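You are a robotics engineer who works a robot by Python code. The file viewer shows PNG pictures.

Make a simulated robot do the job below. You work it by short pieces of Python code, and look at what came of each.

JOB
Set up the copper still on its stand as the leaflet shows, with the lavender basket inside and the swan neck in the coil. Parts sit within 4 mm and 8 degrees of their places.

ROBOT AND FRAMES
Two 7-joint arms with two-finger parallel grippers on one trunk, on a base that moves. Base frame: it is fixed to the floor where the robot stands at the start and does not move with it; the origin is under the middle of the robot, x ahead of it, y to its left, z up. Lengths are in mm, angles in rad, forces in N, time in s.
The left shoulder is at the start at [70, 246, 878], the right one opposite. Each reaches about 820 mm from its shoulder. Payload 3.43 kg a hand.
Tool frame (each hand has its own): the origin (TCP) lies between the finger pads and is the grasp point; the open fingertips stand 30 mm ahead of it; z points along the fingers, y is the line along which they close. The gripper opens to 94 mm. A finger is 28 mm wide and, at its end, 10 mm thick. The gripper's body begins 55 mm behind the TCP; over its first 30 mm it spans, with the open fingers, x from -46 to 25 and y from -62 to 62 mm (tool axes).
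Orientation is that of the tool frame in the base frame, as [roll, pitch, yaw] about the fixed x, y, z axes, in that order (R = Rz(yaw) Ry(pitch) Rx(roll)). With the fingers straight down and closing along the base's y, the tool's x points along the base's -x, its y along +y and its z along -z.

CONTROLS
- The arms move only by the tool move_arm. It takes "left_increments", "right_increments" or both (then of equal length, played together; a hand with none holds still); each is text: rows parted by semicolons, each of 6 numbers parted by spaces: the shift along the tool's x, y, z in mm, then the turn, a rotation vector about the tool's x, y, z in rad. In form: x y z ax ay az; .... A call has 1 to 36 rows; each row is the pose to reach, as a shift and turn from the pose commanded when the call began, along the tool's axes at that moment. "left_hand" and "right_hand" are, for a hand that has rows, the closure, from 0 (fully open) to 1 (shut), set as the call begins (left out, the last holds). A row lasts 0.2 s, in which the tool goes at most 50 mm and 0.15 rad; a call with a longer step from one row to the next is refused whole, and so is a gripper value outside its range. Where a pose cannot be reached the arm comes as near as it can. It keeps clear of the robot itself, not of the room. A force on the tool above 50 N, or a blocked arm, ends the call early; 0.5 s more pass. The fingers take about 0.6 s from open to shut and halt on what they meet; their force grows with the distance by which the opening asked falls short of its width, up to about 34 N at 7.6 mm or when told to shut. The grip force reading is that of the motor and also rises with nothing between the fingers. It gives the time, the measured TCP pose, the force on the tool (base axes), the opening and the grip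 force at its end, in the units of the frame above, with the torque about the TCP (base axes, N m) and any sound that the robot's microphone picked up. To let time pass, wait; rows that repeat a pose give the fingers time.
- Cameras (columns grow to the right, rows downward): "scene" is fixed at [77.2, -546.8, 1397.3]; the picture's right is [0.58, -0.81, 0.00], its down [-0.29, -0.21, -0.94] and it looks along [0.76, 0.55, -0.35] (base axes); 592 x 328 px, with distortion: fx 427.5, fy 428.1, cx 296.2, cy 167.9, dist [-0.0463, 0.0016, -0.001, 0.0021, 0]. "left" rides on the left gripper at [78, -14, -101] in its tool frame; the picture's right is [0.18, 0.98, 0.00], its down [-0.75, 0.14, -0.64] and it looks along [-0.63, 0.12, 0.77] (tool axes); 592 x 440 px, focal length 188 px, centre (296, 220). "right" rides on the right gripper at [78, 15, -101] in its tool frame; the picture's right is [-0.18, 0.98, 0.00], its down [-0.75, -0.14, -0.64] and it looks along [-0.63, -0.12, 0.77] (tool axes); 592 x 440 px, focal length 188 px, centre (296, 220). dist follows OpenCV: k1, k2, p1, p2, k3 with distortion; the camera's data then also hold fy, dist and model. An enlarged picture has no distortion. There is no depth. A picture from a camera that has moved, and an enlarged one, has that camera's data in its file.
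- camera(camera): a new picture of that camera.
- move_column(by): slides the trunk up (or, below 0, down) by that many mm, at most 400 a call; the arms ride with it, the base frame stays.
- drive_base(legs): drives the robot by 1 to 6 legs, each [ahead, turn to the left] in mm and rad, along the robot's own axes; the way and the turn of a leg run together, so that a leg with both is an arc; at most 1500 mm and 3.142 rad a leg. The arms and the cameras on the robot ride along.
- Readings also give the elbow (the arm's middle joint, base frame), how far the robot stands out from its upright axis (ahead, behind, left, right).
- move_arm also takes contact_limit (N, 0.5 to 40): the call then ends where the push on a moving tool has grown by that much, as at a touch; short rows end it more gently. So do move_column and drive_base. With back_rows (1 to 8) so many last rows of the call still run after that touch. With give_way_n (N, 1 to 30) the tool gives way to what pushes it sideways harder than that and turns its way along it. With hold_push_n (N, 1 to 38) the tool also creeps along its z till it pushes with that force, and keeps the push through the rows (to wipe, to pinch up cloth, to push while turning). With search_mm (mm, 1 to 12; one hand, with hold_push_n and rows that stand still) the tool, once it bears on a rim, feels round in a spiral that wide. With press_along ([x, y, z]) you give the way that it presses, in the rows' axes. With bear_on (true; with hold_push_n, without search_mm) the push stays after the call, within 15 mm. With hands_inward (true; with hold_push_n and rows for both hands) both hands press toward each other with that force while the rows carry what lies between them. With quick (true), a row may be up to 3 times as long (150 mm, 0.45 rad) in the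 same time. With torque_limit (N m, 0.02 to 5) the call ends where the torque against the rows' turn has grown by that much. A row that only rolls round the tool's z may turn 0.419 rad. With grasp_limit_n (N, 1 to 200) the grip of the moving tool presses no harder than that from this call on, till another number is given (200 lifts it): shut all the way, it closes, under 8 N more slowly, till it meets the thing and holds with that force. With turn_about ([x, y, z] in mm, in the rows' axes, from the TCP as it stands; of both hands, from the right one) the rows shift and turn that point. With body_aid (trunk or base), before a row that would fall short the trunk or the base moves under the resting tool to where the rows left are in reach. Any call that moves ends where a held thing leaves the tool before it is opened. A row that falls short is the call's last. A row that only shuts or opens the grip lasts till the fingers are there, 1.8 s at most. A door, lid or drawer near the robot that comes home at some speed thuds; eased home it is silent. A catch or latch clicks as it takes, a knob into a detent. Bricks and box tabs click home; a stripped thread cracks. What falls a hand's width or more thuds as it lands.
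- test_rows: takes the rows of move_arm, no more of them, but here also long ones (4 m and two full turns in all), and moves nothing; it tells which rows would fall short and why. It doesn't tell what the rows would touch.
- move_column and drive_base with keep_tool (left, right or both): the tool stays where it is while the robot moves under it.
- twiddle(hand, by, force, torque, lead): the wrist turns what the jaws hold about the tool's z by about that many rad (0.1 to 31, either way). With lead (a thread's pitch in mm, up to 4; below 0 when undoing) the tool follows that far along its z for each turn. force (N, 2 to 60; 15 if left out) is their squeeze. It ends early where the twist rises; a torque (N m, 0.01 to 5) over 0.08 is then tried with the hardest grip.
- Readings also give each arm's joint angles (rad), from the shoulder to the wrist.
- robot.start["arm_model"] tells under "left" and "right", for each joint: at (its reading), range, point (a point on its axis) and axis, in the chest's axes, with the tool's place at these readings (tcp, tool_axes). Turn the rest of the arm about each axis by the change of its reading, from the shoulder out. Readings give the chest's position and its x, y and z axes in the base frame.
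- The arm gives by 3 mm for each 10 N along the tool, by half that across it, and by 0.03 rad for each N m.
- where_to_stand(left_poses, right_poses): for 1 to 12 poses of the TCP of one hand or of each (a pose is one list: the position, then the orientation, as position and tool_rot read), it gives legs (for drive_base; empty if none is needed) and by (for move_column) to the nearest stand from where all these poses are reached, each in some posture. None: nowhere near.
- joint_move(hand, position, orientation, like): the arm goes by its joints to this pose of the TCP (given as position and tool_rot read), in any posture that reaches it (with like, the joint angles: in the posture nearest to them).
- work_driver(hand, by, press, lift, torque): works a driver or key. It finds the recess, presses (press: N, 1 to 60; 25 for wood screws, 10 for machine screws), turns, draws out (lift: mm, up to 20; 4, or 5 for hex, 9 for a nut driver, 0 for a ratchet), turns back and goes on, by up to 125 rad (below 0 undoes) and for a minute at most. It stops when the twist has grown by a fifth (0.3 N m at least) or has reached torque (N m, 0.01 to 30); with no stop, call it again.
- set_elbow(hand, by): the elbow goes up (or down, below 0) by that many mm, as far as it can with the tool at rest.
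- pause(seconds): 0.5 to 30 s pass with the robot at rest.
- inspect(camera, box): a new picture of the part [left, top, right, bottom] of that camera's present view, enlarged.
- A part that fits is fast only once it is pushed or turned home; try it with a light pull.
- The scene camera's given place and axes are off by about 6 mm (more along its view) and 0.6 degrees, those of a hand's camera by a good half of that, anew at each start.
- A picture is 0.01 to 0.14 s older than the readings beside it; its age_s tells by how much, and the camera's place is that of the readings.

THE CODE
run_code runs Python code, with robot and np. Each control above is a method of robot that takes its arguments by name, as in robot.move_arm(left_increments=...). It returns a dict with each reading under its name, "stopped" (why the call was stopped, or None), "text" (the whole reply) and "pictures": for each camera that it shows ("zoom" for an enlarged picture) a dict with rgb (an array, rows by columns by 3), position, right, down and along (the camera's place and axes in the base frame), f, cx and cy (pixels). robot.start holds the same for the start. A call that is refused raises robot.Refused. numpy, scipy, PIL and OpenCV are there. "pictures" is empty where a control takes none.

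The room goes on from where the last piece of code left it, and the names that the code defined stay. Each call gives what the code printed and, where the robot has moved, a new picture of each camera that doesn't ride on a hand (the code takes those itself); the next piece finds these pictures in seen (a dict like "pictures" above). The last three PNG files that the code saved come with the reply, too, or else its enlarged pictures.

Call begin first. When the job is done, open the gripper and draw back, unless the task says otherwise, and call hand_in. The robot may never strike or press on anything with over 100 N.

Request:
begin()

```text
The code runs in /workdir/runs/start0.
t: 0.0
left_position: [338.6, 497.0, 1058.4]
left_tool_rot: [-3.141, 0.0, 3.141]
left_ft_force: [0.1, 0.6, -0.8]
left_wrist_torque: [-0.02, 0.01, 0.0]
left_finger_gap: 94.2
left_grasp_force: 0.1
left_joint angles: [2.944, -0.117, -0.998, 1.379, 0.995, -2.175, -0.183]
left_elbow: [144.2, 238.6, 1161.9]
right_position: [270.0, -113.0, 1080.5]
right_tool_rot: [-3.141, -0.001, -3.141]
right_ft_force: [0.6, 0.3, -0.5]
right_wrist_torque: [0.02, 0.03, -0.01]
right_finger_gap: 94.0
right_grasp_force: 0.1
right_joint angles: [2.8, 0.618, 1.414, 1.693, 1.613, 2.594, -2.965]
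right_elbow: [159.4, -392.3, 1115.4]
trunk travel left (down, up): [-458.0, 382.0]
robot x, y, heading: [3.2, -0.8, -0.005]
stands out: [395.0, 272.0, 558.0, 460.0]
chest position: [0.5, -0.2, 879.3]
chest axes: [[1.0, 0.0, -0.0001], [0.0, 1.0, -0.0001], [0.0001, 0.0001, 1.0]]
at 0 s; pictures: scene
```

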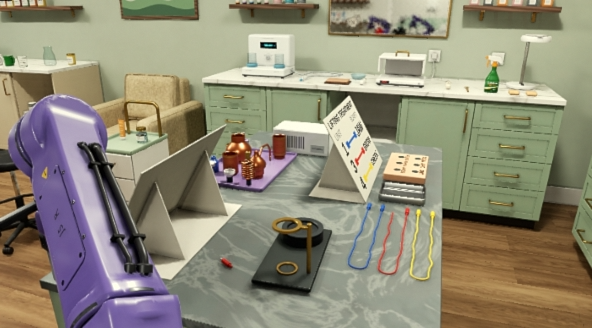

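```python
from PIL import Image
import json
print({k:v for k,v in robot.start.items() if k not in('pictures','text')})
def save(r,name,cam=None,scale=1):
    p=r['pictures']; k=cam or list(p)[0]
    im=Image.fromarray(np.asarray(p[k]['rgb']).astype('uint8'))
    if scale!=1: im=im.resize((int(im.width*scale),int(im.height*scale)),Image.LANCZOS)
    im.save(name); return p[k]
a=save(robot.inspect(camera='scene',box=[200,115,320,200]),'a.png')
b=save(robot.camera(camera='left'),'b.png',scale=2)
c=save(robot.camera(camera='right'),'c.png',scale=2)
print({k:v for k,v in a.items() if k!='rgb'},a['rgb'].shape)
print({k:v for k,v in b.items() if k!='rgb'})
```

```text
{'stopped': None, 't': 0.0, 'left_position': [338.6, 497.0, 1058.4], 'left_tool_rot': [-3.141, 0.0, 3.141], 'left_ft_force': [0.1, 0.6, -0.8], 'left_wrist_torque': [-0.02, 0.01, 0.0], 'left_finger_gap': 94.2, 'left_grasp_force': 0.1, 'left_joint angles': [2.944, -0.117, -0.998, 1.379, 0.995, -2.175, -0.183], 'left_elbow': [144.2, 238.6, 1161.9], 'right_position': [270.0, -113.0, 1080.5], 'right_tool_rot': [-3.141, -0.001, -3.141], 'right_ft_force': [0.6, 0.3, -0.5], 'right_wrist_torque': [0.02, 0.03, -0.01], 'right_finger_gap': 94.0, 'right_grasp_force': 0.1, 'right_joint angles': [2.8, 0.618, 1.414, 1.693, 1.613, 2.594, -2.965], 'right_elbow': [159.4, -392.3, 1115.4], 'trunk travel left (down, up)': [-458.0, 382.0], 'robot x, y, heading': [3.2, -0.8, -0.005], 'stands out': [395.0, 272.0, 558.0, 460.0], 'chest position': [0.5, -0.2, 879.3], 'chest axes': [[1.0, 0.0, -0.0001], [0.0, 1.0, -0.0001], [0.0001, 0.0001, 1.0]], 'arm_model': {'left': {'at': [2.94367, -0.11676, -0.99798, 1.37811, 0.99414, -2.17468, -0.18256], 'range': [[-1.15192, 2.96706], [-0.40143, 2.56563], [-2.56563, 2.56563], [0.03491, 2.51327], [-2.86234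, 2.86234], [-2.86234, 2.86234], [-3.00197, 3.00197]], 'point': [[69.9, 177.0, 0.1], [69.9, 246.2, 0.1], [86.9, 236.1, 84.7], [142.8, 237.2, 281.7], [207.2, 314.4, 329.0], [338.6, 495.6, 369.1], [338.7, 495.6, 314.1]], 'axis': [[0.0, -1.0, -0.0001], [-0.9805, 0.0, 0.1966], [-0.1952, 0.1166, -0.9738], [-0.8115, 0.5384, 0.2272], [-0.5779, -0.7968, -0.1761], [0.1566, -0.8518, 0.4999], [-0.0004, -0.0004, 1.0]], 'slides': [False, False, False, False, False, False, False], 'tcp': [338.7, 495.7, 179.1], 'tool_axes': [[-1.0, 0.0004, -0.0004], [0.0004, 1.0, 0.0004], [0.0004, 0.0004, -1.0]]}, 'right': {'at': [2.79881, 0.61767, 1.41319, 1.6921, 1.61303, 2.59269, -2.96584], 'range': [[-1.15192, 2.96706], [-0.40143, 2.56563], [-2.56563, 2.56563], [0.03491, 2.51327], [-2.86234, 2.86234], [-2.86234, 2.86234], [-3.00197, 3.00197]], 'point': [[69.9, -177.1, 0.1], [69.9, -246.3, 0.1], [93.7, -296.6, 66.7], [159.3, -390.2, 236.8], [201.2, -311.3, 302.8], [270.4, -113.6, 391.4], [270.4, -113.6, 336.4]], 'axis': [[0.0, -1.0, -0.0001], [0.9419, 0.0, -0.336], [0.2739, -0.5792, 0.7678], [-0.8997, 0.128, 0.4174], [0.3044, 0.8693, 0.3895], [-0.1514, 0.8526, -0.5002], [0.0001, 0.0, -1.0]], 'slides': [False, False, False, False, False, False, False], 'tcp': [270.4, -113.6, 201.4], 'tool_axes': [[-1.0, -0.0001, -0.0001], [-0.0001, 1.0, 0.0], [0.0001, 0.0, -1.0]]}}}
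{'position': array([  77.2, -546.8, 1397.3]), 'right': array([ 0.5838, -0.8119,  0.    ]), 'down': array([-0.2858, -0.2055, -0.936 ]), 'along': array([ 0.7599,  0.5465, -0.352 ]), 'f': 1647.2, 'cx': 436.2, 'cy': 204.1, 'age_s': 0.04} (328, 592, 3)
{'position': array([ 261.4,  481.7, 1158. ]), 'right': array([-0.1833,  0.9831, -0.001 ]), 'down': array([0.7524, 0.1408, 0.6435]), 'along': array([ 0.6328,  0.1172, -0.7654]), 'f': 187.6, 'cx': 296.0, 'cy': 220.0, 'age_s': 0.029}
at 0 s; pictures: a.png, b.png, c.png
```

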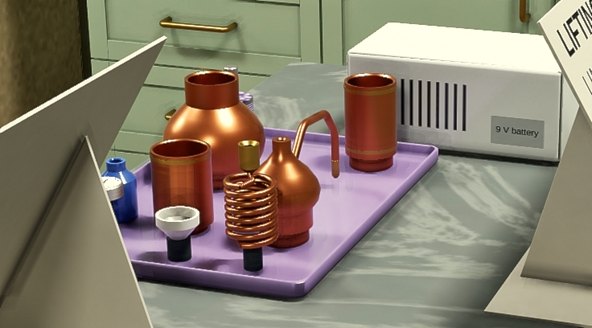

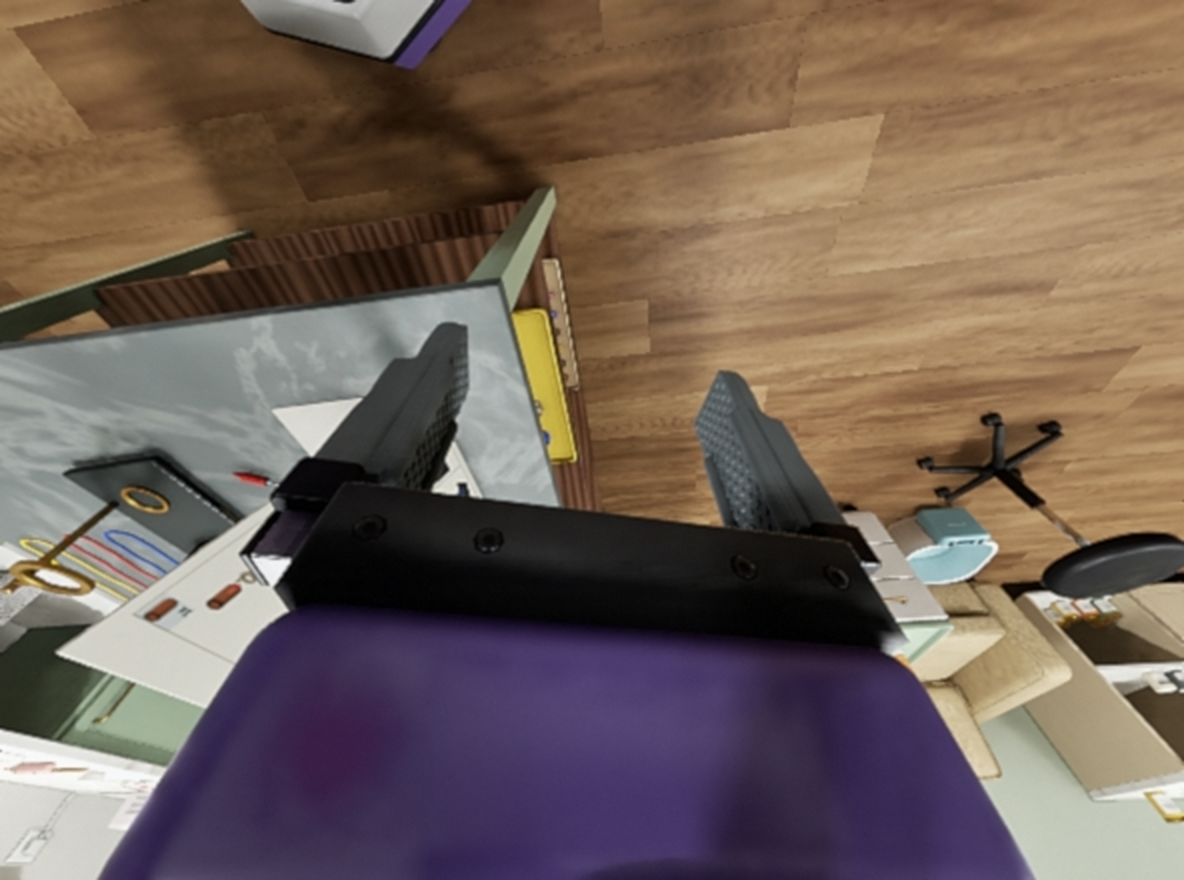

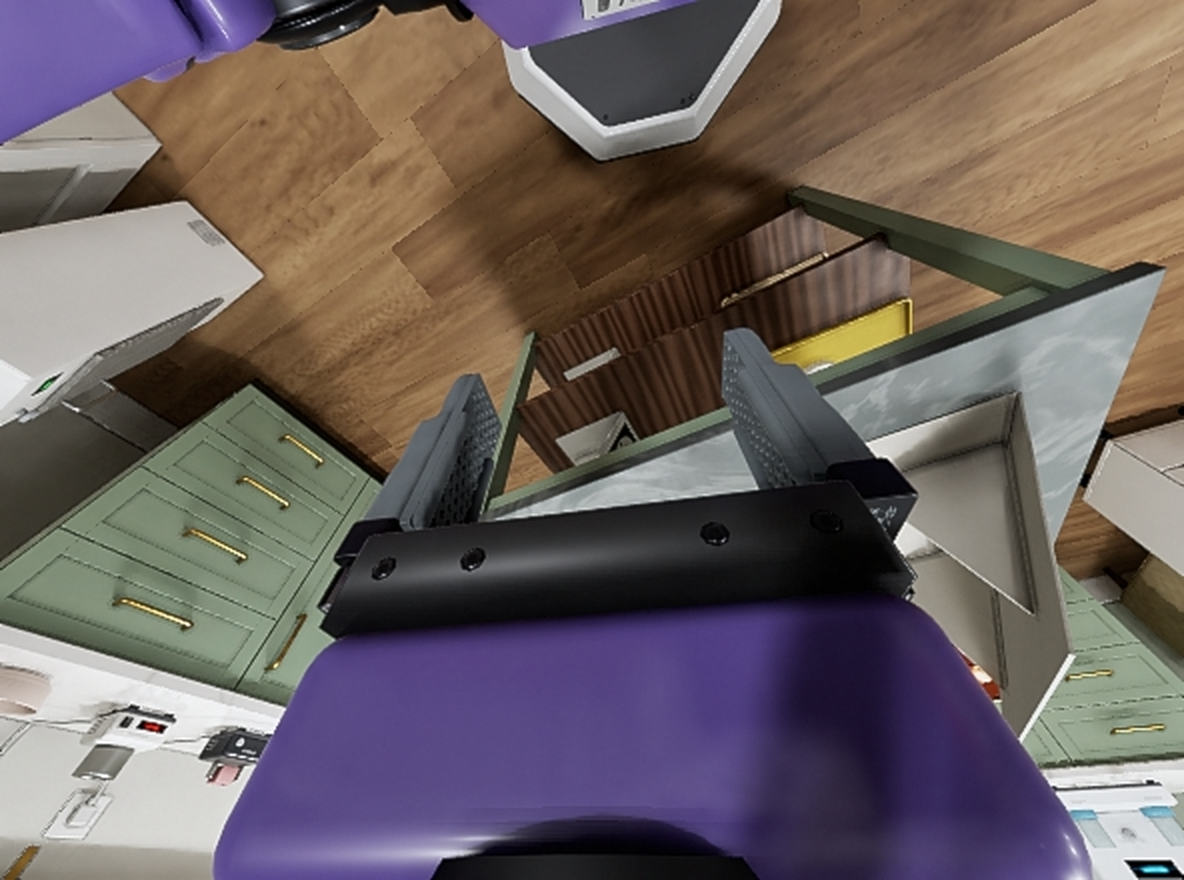

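```python
a=save(robot.inspect(camera='scene',box=[220,200,360,300]),'a.png',scale=2)
b=save(robot.inspect(camera='scene',box=[100,80,460,328]),'b.png',scale=2)
c=save(robot.inspect(camera='scene',box=[205,125,295,190]),'c.png',scale=2)
```

```text
at 0 s; pictures: a.png, b.png, c.png
```

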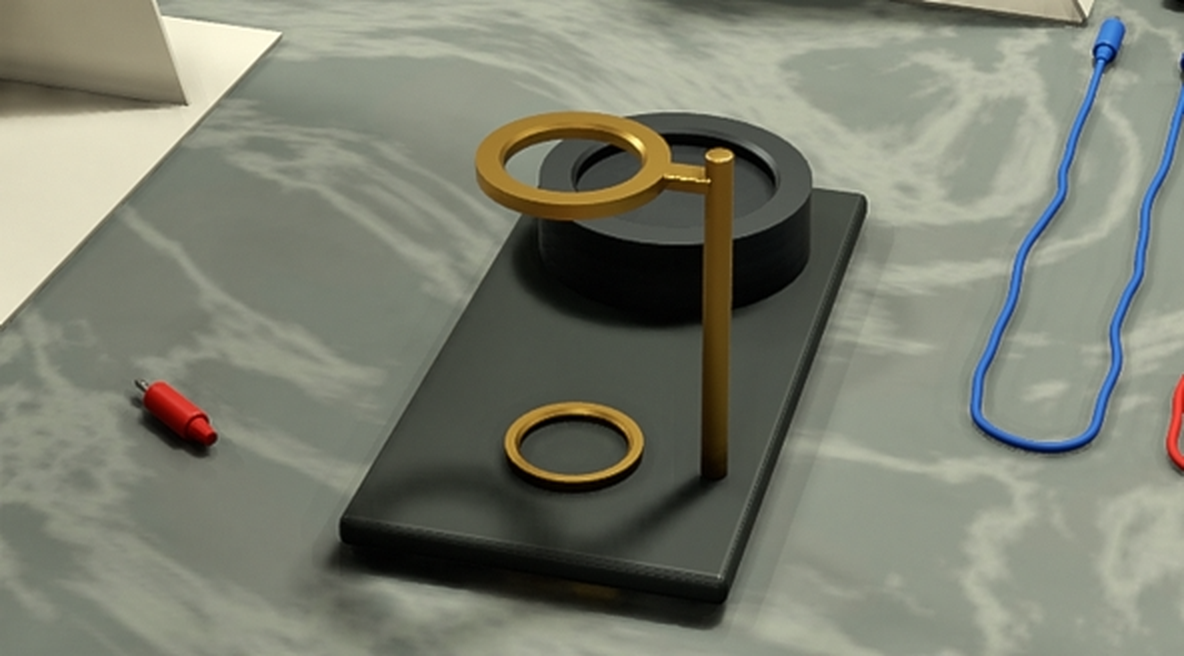

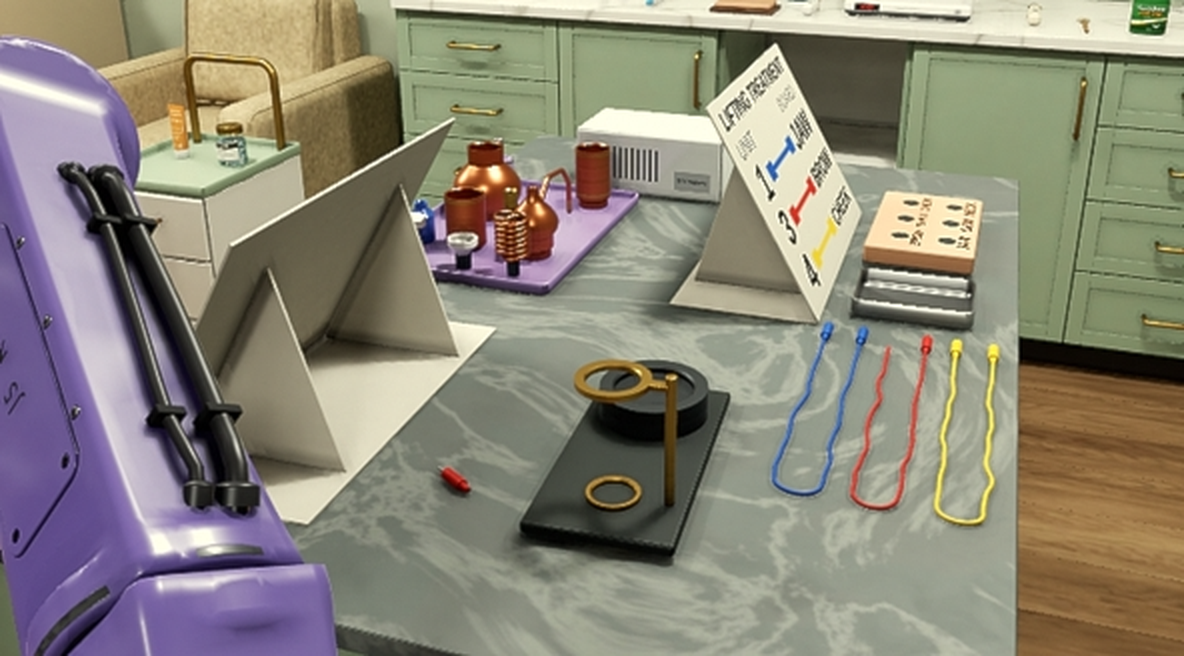

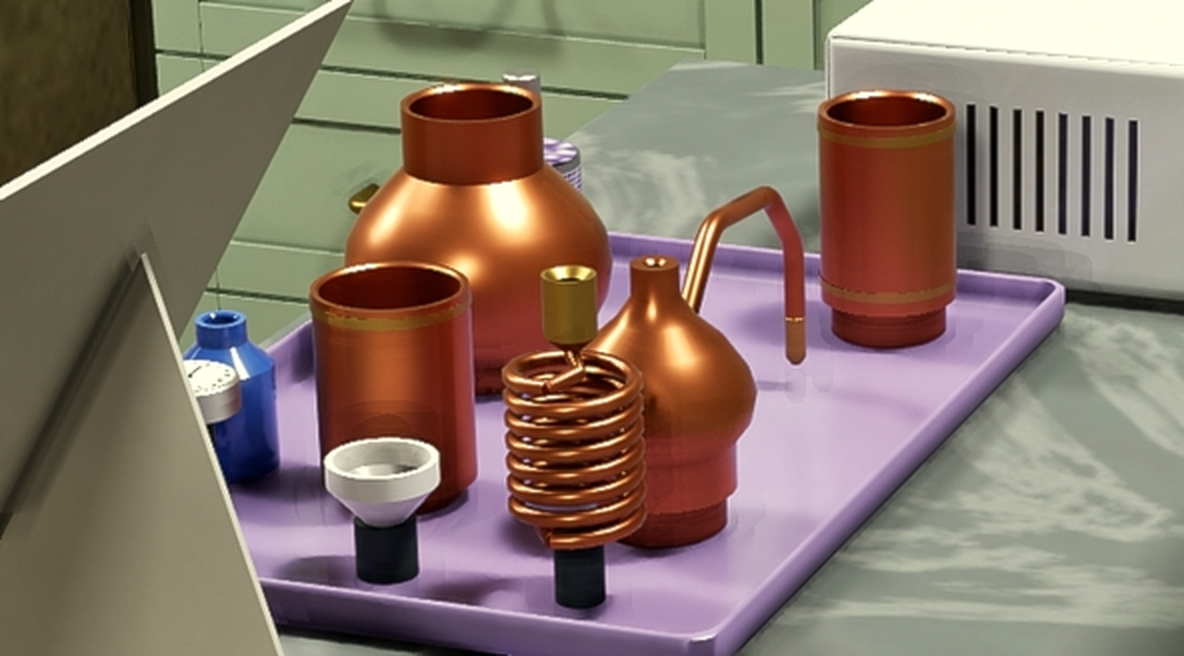

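```python
import cv2
from scipy.spatial.transform import Rotation as Rot
np.set_printoptions(precision=1,suppress=True,linewidth=160)
def ray(p,u,v):
    if 'dist' in p and p.get('dist') is not None:
        K=np.array([[p['f'],0,p['cx']],[0,p.get('fy',p['f']),p['cy']],[0,0,1]])
        x,y=cv2.undistortPoints(np.array([[[u,v]]],float),K,np.array(p['dist'],float))[0,0]
    else:
        x,y=(u-p['cx'])/p['f'],(v-p['cy'])/p['f']
    d=np.array(p['along'])+x*np.array(p['right'])+y*np.array(p['down'])
    return np.array(p['position'],float),d/np.linalg.norm(d)
def onz(p,u,v,z):
    o,d=ray(p,u,v); return o+d*(z-o[2])/d[2]
def tri(*obs):
    A=np.zeros((3,3));B=np.zeros(3);R=[]
    for p,u,v in obs:
        o,d=ray(p,u,v);M=np.eye(3)-np.outer(d,d);A+=M;B+=M@o;R.append((o,M))
    X=np.linalg.solve(A,B)
    return X,[round(float(np.linalg.norm(M@(X-o))),1) for o,M in R]
def proj(p,X):
    X=np.atleast_2d(np.array(X,float))-np.array(p['position'])
    z=X@np.array(p['along'])
    return np.stack([p['cx']+p['f']*(X@np.array(p['right']))/z,p['cy']+p['f']*(X@np.array(p['down']))/z],-1)
L0=robot.camera(camera='left')['pictures']['left']
R0=robot.camera(camera='right')['pictures']['right']
S0=robot.start['pictures']['scene']
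print({k:v for k,v in S0.items() if k!='rgb'})
print(tri((L0,250,141),(R0,582,134),(S0,40,280)))
print(tri((L0,250,141),(R0,582,134)))
X,_=tri((L0,250,141),(R0,582,134))
zt=X[2]
for n,(u,v) in dict(tr_far=(441,149),tr_near=(441,327),front=(183,318),stand1=(252,281),stand2=(306,290),stand3=(333,230),tray1=(263,191),tray2=(298,155),leaf1=(241,205),leaf2=(172,276),leaf2b=(309,194),leaf2c=(365,202),farleft=(268,133)).items():
    print(n,onz(S0,u,v,zt))
```

```text
{'position': array([  77.2, -546.8, 1397.3]), 'right': array([ 0.6, -0.8,  0. ]), 'down': array([-0.3, -0.2, -0.9]), 'along': array([ 0.8,  0.5, -0.4]), 'f': 427.5, 'cx': 296.2, 'cy': 167.9, 'fy': 428.1, 'dist': array([-0.,  0., -0.,  0.,  0.]), 'model': 'radial', 'age_s': 0.04}
(array([391.2, 418. , 805.4]), [6.6, 4.6, 4.2])
(array([390.9, 417.8, 801.5]), [5.0, 5.0])
tr_far [1939.5  -10.3  801.5]
tr_near [ 798.3 -384.7  801.5]
front [514.5  55.4 801.5]
stand1 [695.6  25.1 801.5]
stand2 [741.4 -96.2 801.5]
stand3 [1015.8   -1.3  801.5]
tray1 [1111.9  339.1  801.5]
tray2 [1495.9  463.9  801.5]
leaf1 [984.1 324.7 801.5]
leaf2 [597.6 192.1 801.5]
leaf2b [1184.1  195.5  801.5]
leaf2c [1237.8   10.9  801.5]
farleft [1686.8  786.6  801.5]
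at 0 s; pictures: none, as the robot has not moved
```

```python
import time
ST={}
def upd(r):
    for k,v in r.items():
        if k not in('pictures','text'): ST[k]=v
    return r
upd(robot.start)
def P(h): return np.array(ST[h+'_position'],float)
def RM(h): return Rot.from_euler('xyz',ST[h+'_tool_rot']).as_matrix()
def eul(R): return [float(x) for x in Rot.from_matrix(R).as_euler('xyz')]
def rows_to(p0,R0,wps,step=40,astep=0.12):
    rows=[];pp,RR=np.array(p0,float),R0
    for p1,R1 in wps:
        p1=np.array(p1,float)
        if R1 is None: R1=RR
        rv=Rot.from_matrix(RR.T@R1).as_rotvec()
        n=max(1,int(np.ceil(max(np.linalg.norm(p1-pp)/step,np.linalg.norm(rv)/astep))))
        for i in range(1,n+1):
            s=i/n
            p=pp+(p1-pp)*s;R=RR@Rot.from_rotvec(rv*s).as_matrix()
            rows.append(np.r_[R0.T@(p-p0),Rot.from_matrix(R0.T@R).as_rotvec()])
        pp,RR=p1,R1
    return rows
def fmt(rows): return '; '.join(' '.join(['%.2f'%x for x in r[:3]]+['%.4f'%x for x in r[3:]]) for r in rows)
def brief(r,h=None):
    s='t=%s stop=%s'%(r.get('t'),r.get('stopped'))
    for hh in ([h] if h else ['left','right']):
        s+='\n %s p=%s rot=%s F=%s T=%s gap=%s gf=%s'%(hh,r.get(hh+'_position'),r.get(hh+'_tool_rot'),r.get(hh+'_ft_force'),r.get(hh+'_wrist_torque'),r.get(hh+'_finger_gap'),r.get(hh+'_grasp_force'))
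    known=('t:','left_','right_','trunk travel','robot x','stands out','chest')
    ex=[l for l in r.get('text','').split('\n') if l and not l.startswith(known)]
    if ex: s+='\n  # '+' | '.join(ex)
    print(s)
def test(h,wps):
    rows=rows_to(P(h),RM(h),wps,step=60,astep=0.2)
    r=robot.test_rows(**{h+'_increments':fmt(rows[:36])});print(r['text']);return r
def go(h,p,R=None,step=40,astep=0.12,hold=0,grip=None,q=False,**kw):
    return path(h,[(p,R)],step,astep,hold,grip,q,**kw)
def path(h,wps,step=40,astep=0.12,hold=0,grip=None,q=False,**kw):
    rows=rows_to(P(h),RM(h),wps,step,astep)
    rows+= [rows[-1]]*hold
    assert len(rows)<=36,len(rows)
    if grip is not None: kw[h+'_hand']=grip
    r=upd(robot.move_arm(**{h+'_increments':fmt(rows)},**kw))
    if not q or r['stopped']: brief(r,h)
    return r
CAMP={'left':np.array([78,-14,-101.]),'right':np.array([78,15,-101.])}
def look(h,cam,target,up=(0,0,1),ang=0.35):
    # pose with camera at cam; target seen ang rad from tool z toward -x; tool x near 'up'
    d=np.array(target,float)-cam;d/=np.linalg.norm(d)
    x=np.array(up,float);x=x-d*(x@d);x/=np.linalg.norm(x)
    z=d*np.cos(ang)+x*np.sin(ang);xx=x*np.cos(ang)-d*np.sin(ang)
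    R=np.stack([xx,np.cross(z,xx),z],1)
    return np.array(cam)-R@CAMP[h],R
p,R=look('left',np.array([560,760,1130.]),[760,340,920],up=(0,0,-1))
print(p,R,eul(R))
test('left',[(p,R)])
p2,R2=look('left',np.array([560,760,1130.]),[760,340,920],up=(0,0,1))
print(p2,eul(R2))
test('left',[(p2,R2)])
```

```text
[ 627.1  651.6 1115.2] [[-0.3  0.9  0.3]
 [ 0.6  0.4 -0.6]
 [-0.7  0.  -0.7]] [3.141592653589793, 0.7967536325728122, 2.0152155366959956]
left hand would fall short: row 4, 5, 6, 7 (row 4: joint 6 at its end (1 is at the shoulder); short by 49.0 mm and 0.209 rad; no clear posture reaches the last pose from here; it does with the base 300.0 mm ahead and 0.0 to the left and the trunk moved by 300.0; with body_aid the robot looks for a place from which the rows are in reach)
[ 588.2  668.3 1044.7] [3.141592653589793, -1.496753632572812, -1.1263771168937975]
left hand would fall short: row 3, 4, 5, 6, 7, 8, 9, 10, 11, 12 (row 3: joint 6 at its end (1 is at the shoulder); short by 26.0 mm and 0.209 rad; no clear posture reaches the last pose from here; with body_aid the robot looks for a place from which the rows are in reach)
at 0 s; pictures: scene
```

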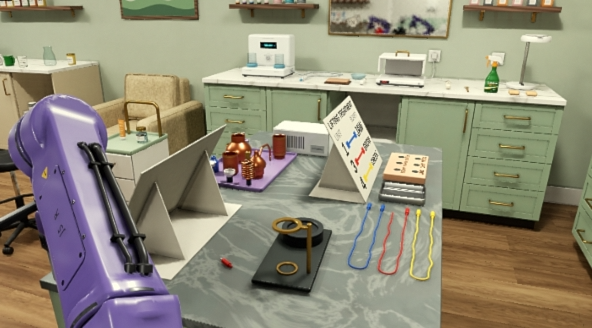

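```python
AM=robot.start['arm_model']
def fk_chest(h,q,full=False):
    m=AM[h];R=np.eye(3);t=np.zeros(3);pts=[];axs=[]
    for i in range(7):
        a=np.array(m['axis'][i]);a=a/np.linalg.norm(a);p=np.array(m['point'][i])
        pts.append(R@p+t);axs.append(R@a)
        Ri=Rot.from_rotvec(a*(q[i]-m['at'][i])).as_matrix()
        t=R@(p-Ri@p)+t;R=R@Ri
    tcp=R@np.array(m['tcp'])+t;Rt=R@np.array(m['tool_axes']).T
    return (tcp,Rt,np.array(pts),np.array(axs)) if full else (tcp,Rt)
def chest(): return np.array(ST['chest position'],float),np.array(ST['chest axes'],float).T
def fk(h,q,ch=None):
    c,C=ch or chest();t,R,pts,axs=fk_chest(h,q,True)
    return c+C@t,C@R,pts@C.T+c
def ik(h,p,R,q0,ch=None,it=80):
    c,C=ch or chest();pt=C.T@(np.array(p)-c);Rt=C.T@R
    rg=np.array(AM[h]['range']);lo,hi=rg[:,0]+0.04,rg[:,1]-0.04
    q=np.clip(np.array(q0,float),lo,hi)
    for k in range(it):
        t,Rr,pts,axs=fk_chest(h,q,True)
        e=np.r_[(pt-t)/300,Rot.from_matrix(Rt@Rr.T).as_rotvec()]
        if np.linalg.norm(e)<1e-3: return q,0.
        J=np.r_[np.cross(axs,t-pts).T/300,axs.T]
        w=np.ones(7)
        for _ in range(3):
            Jw=J*w;dq=Jw.T@np.linalg.solve(Jw@Jw.T+0.003*np.eye(6),e)
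            bad=((q<=lo+1e-6)&(dq<0))|((q>=hi-1e-6)&(dq>0))
            if not bad.any():break
            w[bad]=0
        dq*=min(1,0.35/max(1e-9,np.abs(dq).max()));q=np.clip(q+dq,lo,hi)
    return q,float(np.linalg.norm(e))
def Q(h): return np.array(ST[h+'_joint angles'])
print(fk('left',Q('left'))[:2],fk('right',Q('right'))[2])
r=upd(robot.move_column(by=330));brief(r);print(r['text'])
L1=save(robot.camera(camera='left'),'b.png',scale=2)
R1=save(robot.camera(camera='right'),'c.png',scale=2)
```

```text
(array([ 339.1,  495.3, 1058.2]), array([[-1.,  0.,  0.],
       [ 0.,  1., -0.],
       [-0., -0., -1.]])) [[  70.4 -177.3  879.4]
 [  70.4 -246.5  879.4]
 [  94.1 -296.8  946. ]
 [ 159.5 -390.5 1116.2]
 [ 201.2 -311.5 1182.2]
 [ 270.1 -113.7 1270.9]
 [ 270.2 -113.7 1215.9]]
t=4.6 stop=None
 left p=[339.0, 494.8, 1386.9] rot=[-3.141, 0.0, 3.141] F=[0.8, -1.2, -0.9] T=[0.01, -0.02, -0.01] gap=94.2 gf=0.1
 right p=[270.7, -112.1, 1408.4] rot=[-3.141, -0.001, -3.141] F=[-0.4, 0.5, -0.4] T=[0.01, -0.02, 0.04] gap=94.0 gf=0.1
t: 4.6
left_position: [339.0, 494.8, 1386.9]
left_tool_rot: [-3.141, 0.0, 3.141]
left_ft_force: [0.8, -1.2, -0.9]
left_wrist_torque: [0.01, -0.02, -0.01]
left_finger_gap: 94.2
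left_grasp_force: 0.1
left_joint angles: [2.944, -0.113, -0.998, 1.367, 1.0, -2.187, -0.173]
left_elbow: [142.7, 237.2, 1486.5]
right_position: [270.7, -112.1, 1408.4]
right_tool_rot: [-3.141, -0.001, -3.141]
right_ft_force: [-0.4, 0.5, -0.4]
right_wrist_torque: [0.01, -0.02, 0.04]
right_finger_gap: 94.0
right_grasp_force: 0.1
right_joint angles: [2.805, 0.613, 1.408, 1.682, 1.607, 2.604, -2.979]
right_elbow: [158.9, -385.7, 1444.7]
trunk travel left (down, up): [-788.0, 52.0]
robot x, y, heading: [3.2, -0.8, -0.005]
stands out: [394.0, 272.0, 558.0, 459.0]
chest position: [0.3, 0.0, 1205.5]
chest axes: [[1.0, 0.0, 0.0], [0.0, 1.0, -0.0002], [0.0, 0.0002, 1.0]]
at 5 s; pictures: scene, b.png, c.png
```

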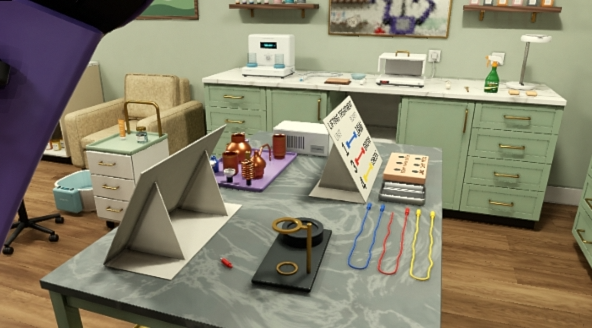

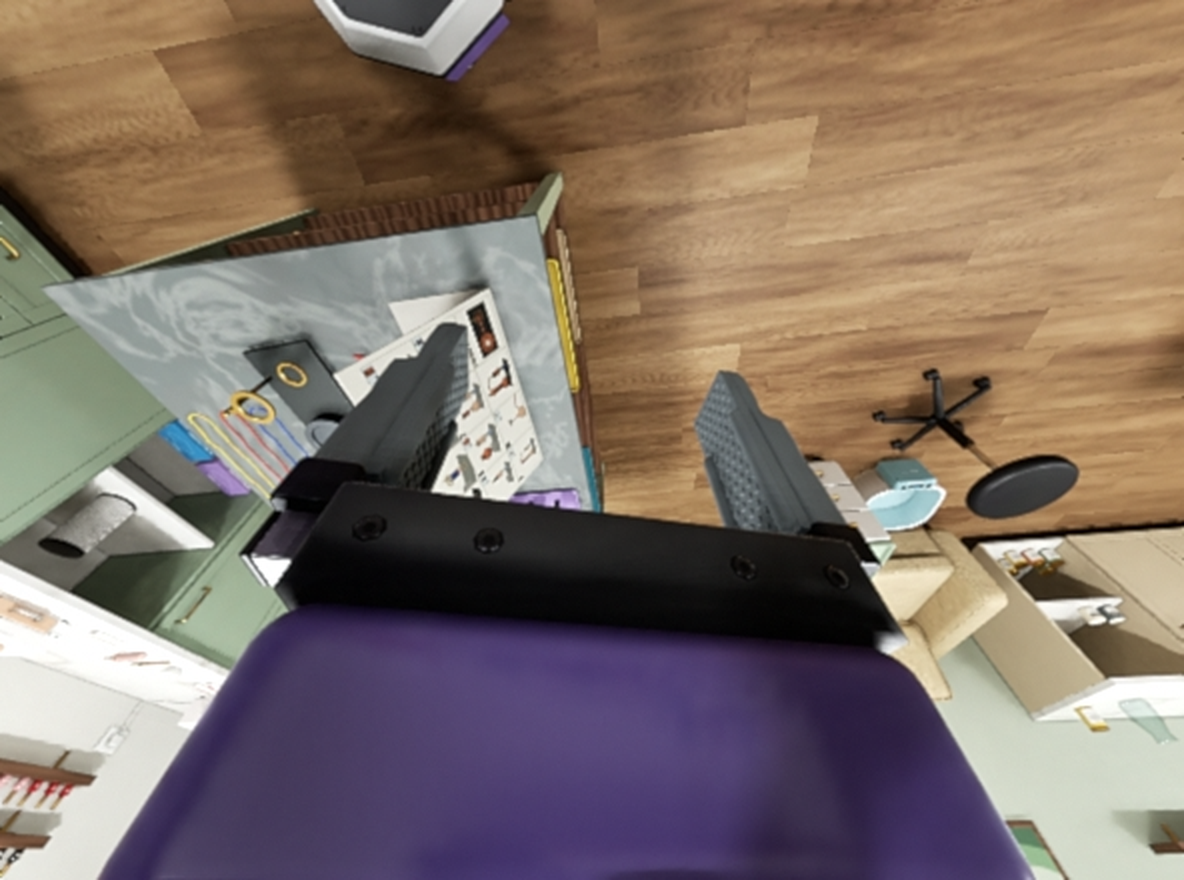

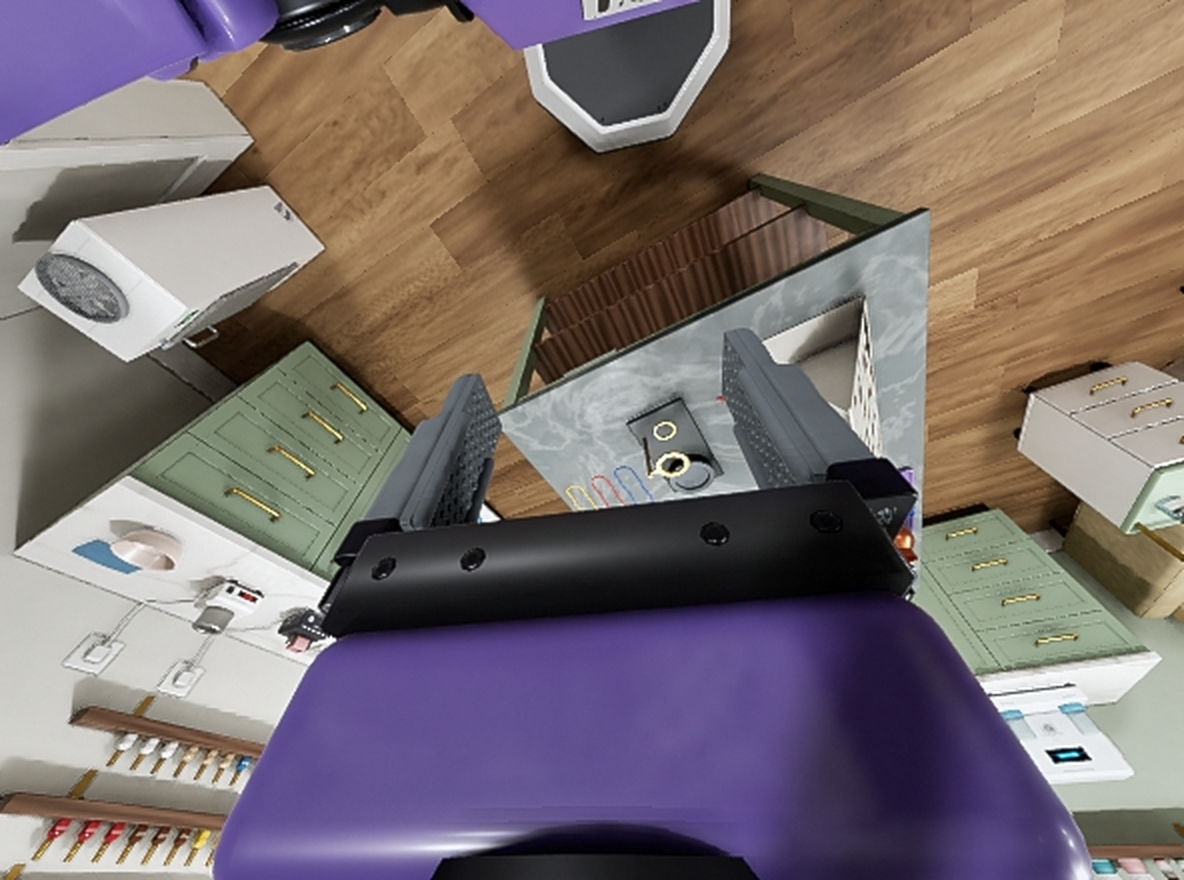

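```python
def ikpath(h,wps,q0=None,ch=None):
    q=Q(h) if q0 is None else q0
    p0,R0,_=fk(h,q,ch)
    for r in rows_to(p0,R0,wps,step=60,astep=0.25):
        q,e=ik(h,p0+R0@r[:3],R0@Rot.from_rotvec(r[3:]).as_matrix(),q,ch,it=30)
        if e>0.01: return None
    return q
tgt=np.array([740,350,920.])
for cam in ([520,640,1200.],[560,620,1200.],[480,600,1200.],[450,640,1150.]):
  for up in ((-1,0,0),(0,0,-1),(-1,-0.5,0),(-1,1,0),(0,-1,0),(1,0,0)):
    p,R=look('left',np.array(cam),tgt,up=up)
    q=ikpath('left',[(p,R)])
    print(cam,up,p,None if q is None else np.round(q,2).tolist())
for n,(u,v) in dict(stool=(30,245),cart1=(97,222),cart2=(125,232),bin=(75,215)).items(): print(n,onz(seen['scene'],u,v,0))
for n,(u,v) in dict(stool=(875,415),stool2=(935,372),stool3=(895,445),cart=(810,458),leg=(558,175)).items(): print(n,onz(L1,u/2,v/2,0))
for n,(u,v) in dict(cart=(1018,432),cart2=(1030,390),cart3=(1105,362),cab=(995,508),cab2=(925,520),cab3=(308,342),purif=(325,250),purif2=(270,185),leg=(757,175),leg2=(543,300),base=(600,152)).items(): print(n,onz(R1,u/2,v/2,0))
```

```text
[520, 640, 1200.0] (-1, 0, 0) [ 612.2  586.2 1128.6] None
[520, 640, 1200.0] (0, 0, -1) [ 603.7  552.9 1156.5] [2.11, 0.61, -0.35, 0.47, 1.2, -1.9, -1.02]
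[520, 640, 1200.0] (-1, -0.5, 0) [ 606.6  592.  1118.3] None
[520, 640, 1200.0] (-1, 1, 0) [ 608.7  559.8 1153.3] None
[520, 640, 1200.0] (0, -1, 0) [ 582.3  593.2 1098. ] None
[520, 640, 1200.0] (1, 0, 0) [ 544.3  540.2 1123.1] None
[560, 620, 1200.0] (-1, 0, 0) [ 646.1  564.7 1122.5] None
[560, 620, 1200.0] (0, 0, -1) [ 636.7  530.1 1149.8] None
[560, 620, 1200.0] (-1, -0.5, 0) [ 640.2  571.3 1112.4] None
[560, 620, 1200.0] (-1, 1, 0) [ 643.5  539.2 1145.4] None
[560, 620, 1200.0] (0, -1, 0) [ 612.5  573.4 1092.5] None
[560, 620, 1200.0] (1, 0, 0) [ 576.   522.  1118.6] None
[480, 600, 1200.0] (-1, 0, 0) [ 581.   558.5 1132.5] None
[480, 600, 1200.0] (0, 0, -1) [ 576.   527.1 1155.9] [2.44, 0.44, -0.56, 1.06, 1.1, -1.52, -1.21]
[480, 600, 1200.0] (-1, -0.5, 0) [ 575.1  565.1 1121.1] None
[480, 600, 1200.0] (-1, 1, 0) [ 575.4  526.  1156.3] [2.46, 0.43, -0.57, 1.09, 1.09, -1.49, -1.26]
[480, 600, 1200.0] (0, -1, 0) [ 553.4  565.7 1100.4] [1.87, 0.85, -0.19, 0.43, 1.8, -2.26, 1.14]
[480, 600, 1200.0] (1, 0, 0) [ 517.5  508.3 1118.3] None
[450, 640, 1150.0] (-1, 0, 0) [ 555.4  592.4 1094.3] None
[450, 640, 1150.0] (0, 0, -1) [ 548.3  561.5 1124.2] [2.48, 0.62, -0.54, 1.09, 1.1, -1.5, -1.38]
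[450, 640, 1150.0] (-1, -0.5, 0) [ 550.9  596.2 1083.9] None
[450, 640, 1150.0] (-1, 1, 0) [ 548.3  561.5 1124.2] [2.48, 0.62, -0.54, 1.09, 1.1, -1.5, -1.38]
[450, 640, 1150.0] (0, -1, 0) [ 535.   595.4 1064.7] None
[450, 640, 1150.0] (1, 0, 0) [ 494.6  537.6 1086.7] None
stool [ 967.1 2186.2    0. ]
cart1 [1400.9 2128.7    0. ]
cart2 [1435.5 1842.2    0. ]
bin [1363.5 2360.9    0. ]
stool [1071.8 2045.6    0. ]
stool2 [ 809.1 2153.5    0. ]
stool3 [1226.  2276.5    0. ]
cart [1391.8 1889.6    0. ]
leg [399.2 396.5   0. ]
cart [1782.5 1834.8    0. ]
cart2 [1509.8 1755.4    0. ]
cart3 [1406.7 2003.     0. ]
cab [2427.6 2015.2    0. ]
cab2 [2476.9 1635.     0. ]
cab3 [  669.9 -1434.      0. ]
purif [  356.7 -1132.      0. ]
purif2 [  143.6 -1187.     -0. ]
leg [414.2 412.7   0. ]
leg2 [ 681.3 -389.9    0. ]
base [259.9 -85.9   0. ]
at 5 s; pictures: none, as the robot has not moved
```

```python
p,R=look('left',np.array([480,620,1200.]),tgt,up=(0,0,-1))
test('left',[(p,R)])
go('left',p,R)
L2=save(robot.camera(camera='left'),'b.png',scale=2)
```

```text
every row is in reach
t=7.0 stop=None
 left p=[574.1, 545.1, 1158.0] rot=[-3.14, 0.578, 2.337] F=[-0.8, -0.1, -0.3] T=[0.01, -0.01, 0.01] gap=94.2 gf=0.0
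  # left joints allow a turn about the tool's z of: [1.745, -4.189]
at 7 s; pictures: scene, b.png
```

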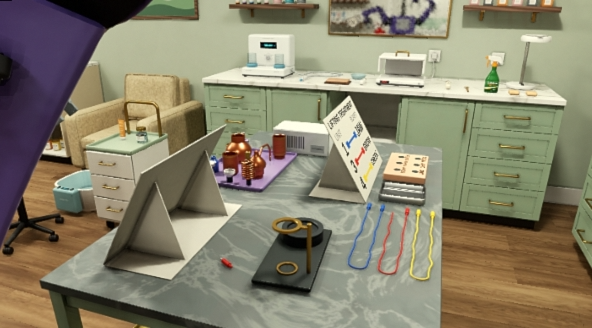

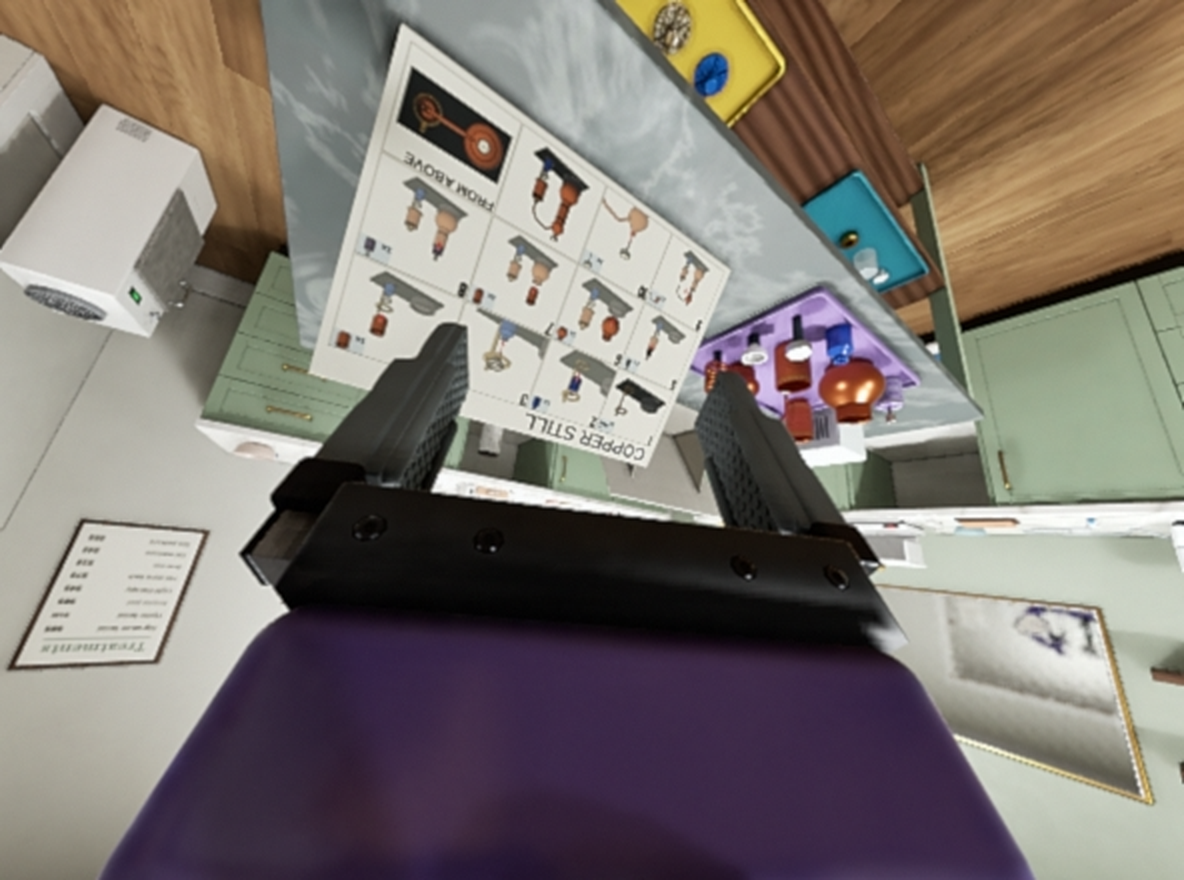

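```python
p,R=look('left',np.array([520,630,1180.]),np.array([760,320,1000.]),up=(0,0,-1),ang=0.45)
test('left',[(p,R)])
go('left',p,R)
L3=save(robot.camera(camera='left'),'b.png',scale=2)
```

```text
every row is in reach
t=8.1 stop=None
 left p=[607.0, 539.6, 1152.5] rot=[3.139, 0.689, 2.229] F=[-0.1, 1.0, 0.7] T=[-0.01, 0.03, -0.03] gap=94.2 gf=0.0
  # left joints allow a turn about the tool's z of: [1.745, -4.014]
at 8 s; pictures: scene, b.png
```

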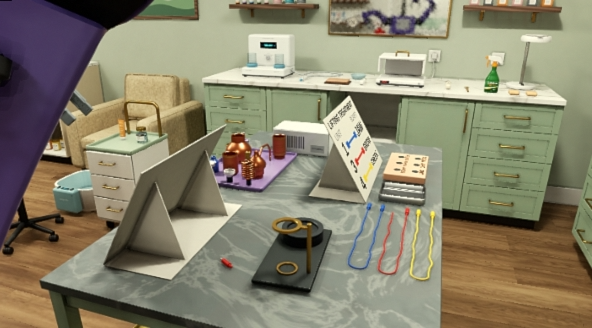

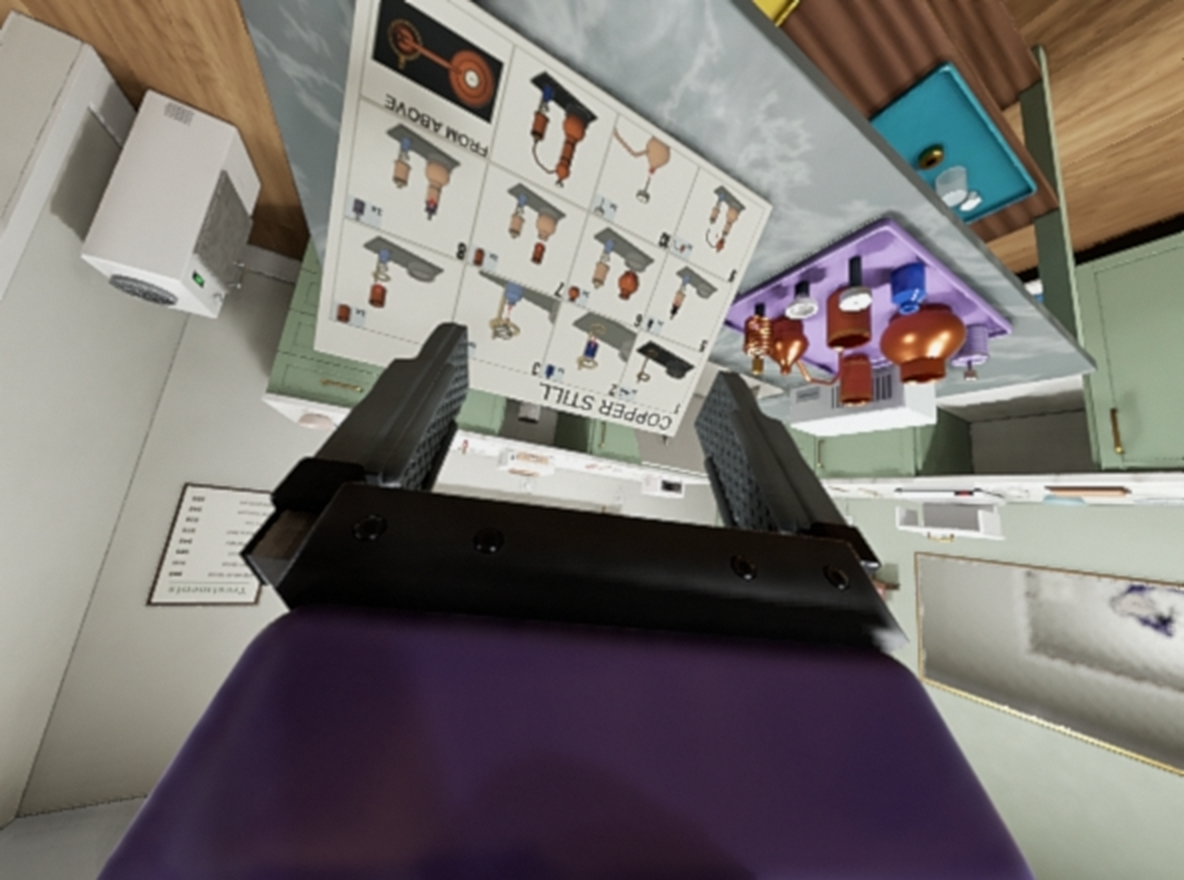

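```python
S1=seen['scene']
TL=tri((L2,324,233),(L3,337,218),(S1,222,125));print(TL)
TR=tri((L2,154.5,186),(L3,157,174),(S1,139,172.5));print(TR)
BL=tri((L2,365.5,134),(L3,386,103));print(BL)
BR=tri((L2,201.5,12),(S1,105,264));print(BR)
def tiles(cam,box,zoom=6):
    W,H=(592,328) if cam=='scene' else (592,440)
    w,h=W/zoom,H/zoom;out=[]
    l,t,r,b=box;l=max(l,0);t=max(t,0);r=min(r,W);b=min(b,H)
    nx=max(1,int(np.ceil((r-l-4)/(w-4))));ny=max(1,int(np.ceil((b-t-4)/(h-4))))
    xs=np.linspace(l,r-w,nx) if nx>1 else [min(max((l+r-w)/2,0),W-w)]
    ys=np.linspace(t,b-h,ny) if ny>1 else [min(max((t+b-h)/2,0),H-h)]
    for y in ys:
        for x in xs:
            out.append(robot.inspect(camera=cam,box=[int(x),int(y),int(x)+int(w),int(y)+int(h)])['pictures']['zoom'])
    return out
def render(ts,X):
    sh=X.shape[:2];img=np.zeros(sh+(3,),np.uint8);best=np.full(sh,-1e9)
    for p in ts:
        uv=proj(p,X.reshape(-1,3)).reshape(sh+(2,)).astype(np.float32)
        H,W=p['rgb'].shape[:2]
        m=np.minimum(np.minimum(uv[...,0],W-1-uv[...,0]),np.minimum(uv[...,1],H-1-uv[...,1]))
        m[((X-p['position'])@p['along'])<=0]=-1
        w=cv2.remap(np.asarray(p['rgb']).astype(np.uint8),uv[...,0]-0.5,uv[...,1]-0.5,cv2.INTER_CUBIC)
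        k=(m>best)&(m>=0);img[k]=w[k];best[k]=m[k]
    return img
T=tiles('left',[150,0,392,222]);print(len(T))
ex=TR[0]-TL[0];ey=BR[0]-TR[0]
def sheet(T,a0,a1,b0,b1,W,H):
    a,b=np.meshgrid(np.linspace(a0,a1,W),np.linspace(b0,b1,H))
    return render(T,TL[0]+a[...,None]*ex+b[...,None]*ey)
print(np.linalg.norm(ex),np.linalg.norm(ey))
Image.fromarray(sheet(T,-.03,1.03,-.03,1.03,1500,1100)).save('a.png')
```

```text
(array([ 947.7,  351.9, 1066. ]), [1.6, 2.5, 4.1])
(array([ 562.2,  217.4, 1066.7]), [1.6, 3.4, 4.5])
(array([929.9, 478.7, 781.6]), [0.4, 0.4])
(array([517.1, 352.3, 811.6]), [4.5, 4.5])
12
408.30333725154526 292.12541087491877
at 8 s; pictures: a.png
```

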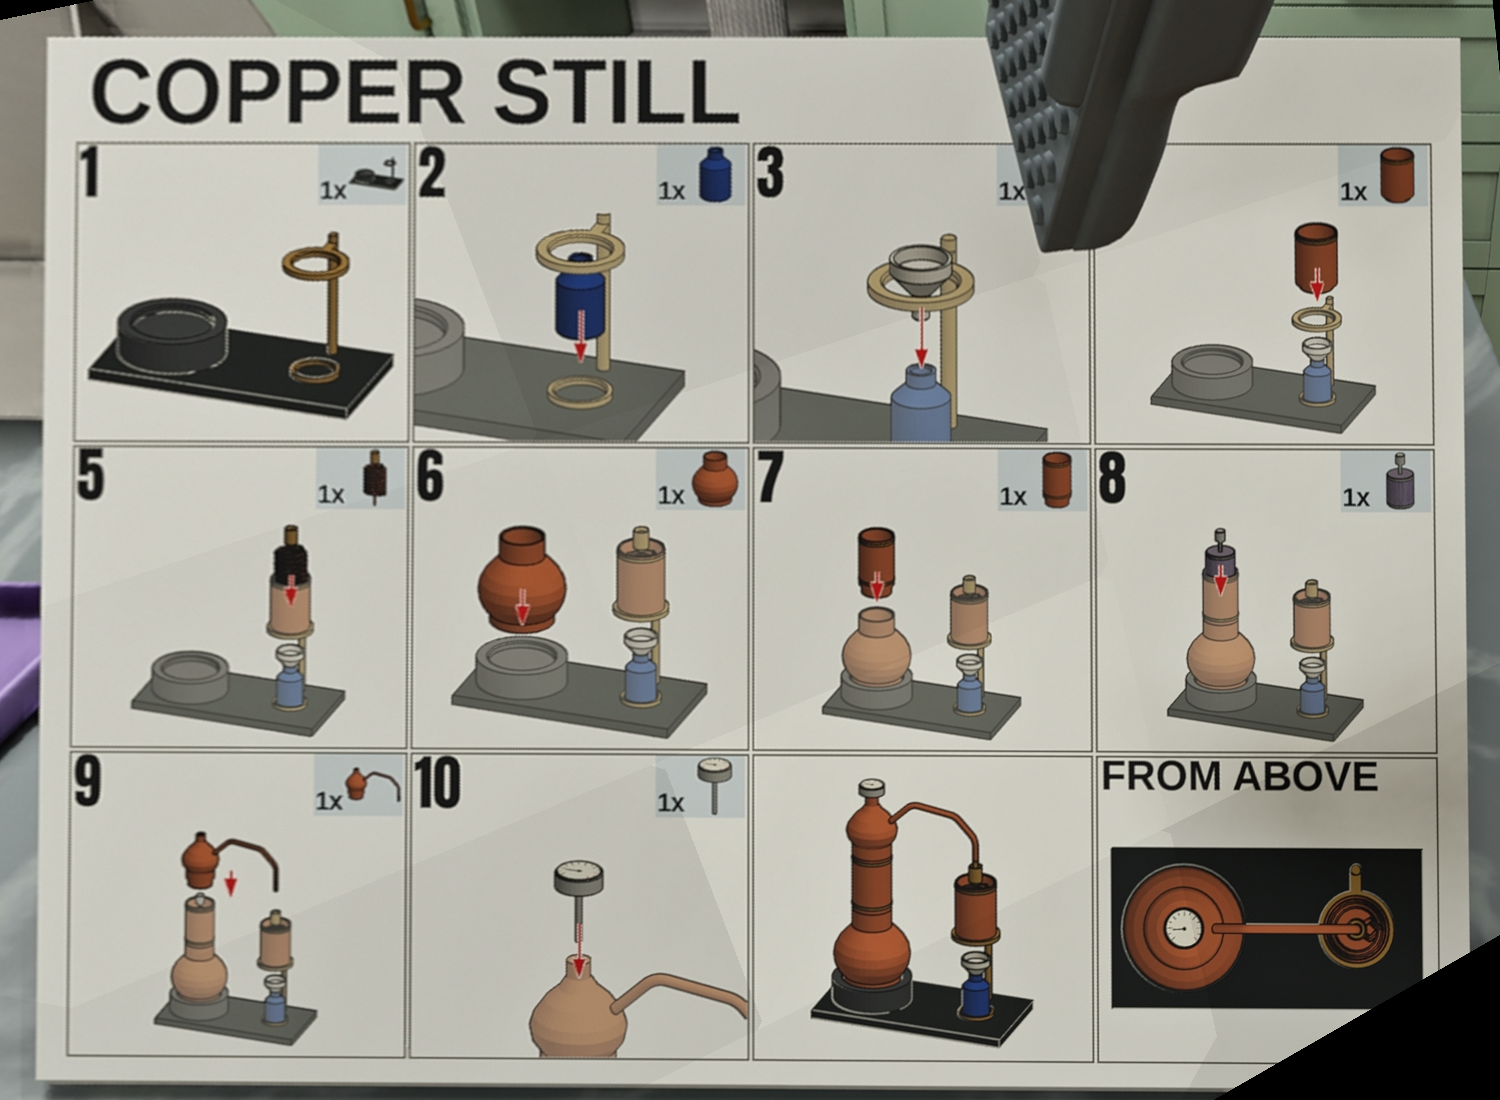

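```python
Image.fromarray(sheet(T,.48,1.0,.66,1.0,1500,760)).save('a.png')
Image.fromarray(sheet(T,.0,.76,.08,.68,1500,860)).save('b.png')
def view(cam,center,fov,W=1100,H=800,up=(0,0,1),name=None,dist=None):
    # upright virtual view from the camera's present place; fov = width in mm at the center's distance
    p=robot.camera(camera=cam)['pictures'][cam]
    o=np.array(p['position'],float);d=np.array(center,float)-o;D=np.linalg.norm(d);d/=D
    rt=np.cross(d,np.array(up,float));rt/=np.linalg.norm(rt);dn=np.cross(d,rt)
    f=W*D/fov
    v=dict(position=o,along=d,right=rt,down=dn,f=f,cx=W/2,cy=H/2)
    u,w=np.meshgrid(np.arange(W)+.5,np.arange(H)+.5)
    X=o+100*(d+((u-W/2)/f)[...,None]*rt+((w-H/2)/f)[...,None]*dn)
    uv=proj(p,X[::20,::20].reshape(-1,3))
    z=min(6,max(1.5,f/p['f']))
    ts=tiles(cam,[uv[:,0].min()-2,uv[:,1].min()-2,uv[:,0].max()+3,uv[:,1].max()+3],zoom=z)
    v['rgb']=render(ts,X)
    if name: Image.fromarray(v['rgb']).save(name)
    return v
V1=view('left',[1200,520,850],520,W=1300,H=800,name='c.png')
```

```text
at 8 s; pictures: a.png, b.png, c.png
```

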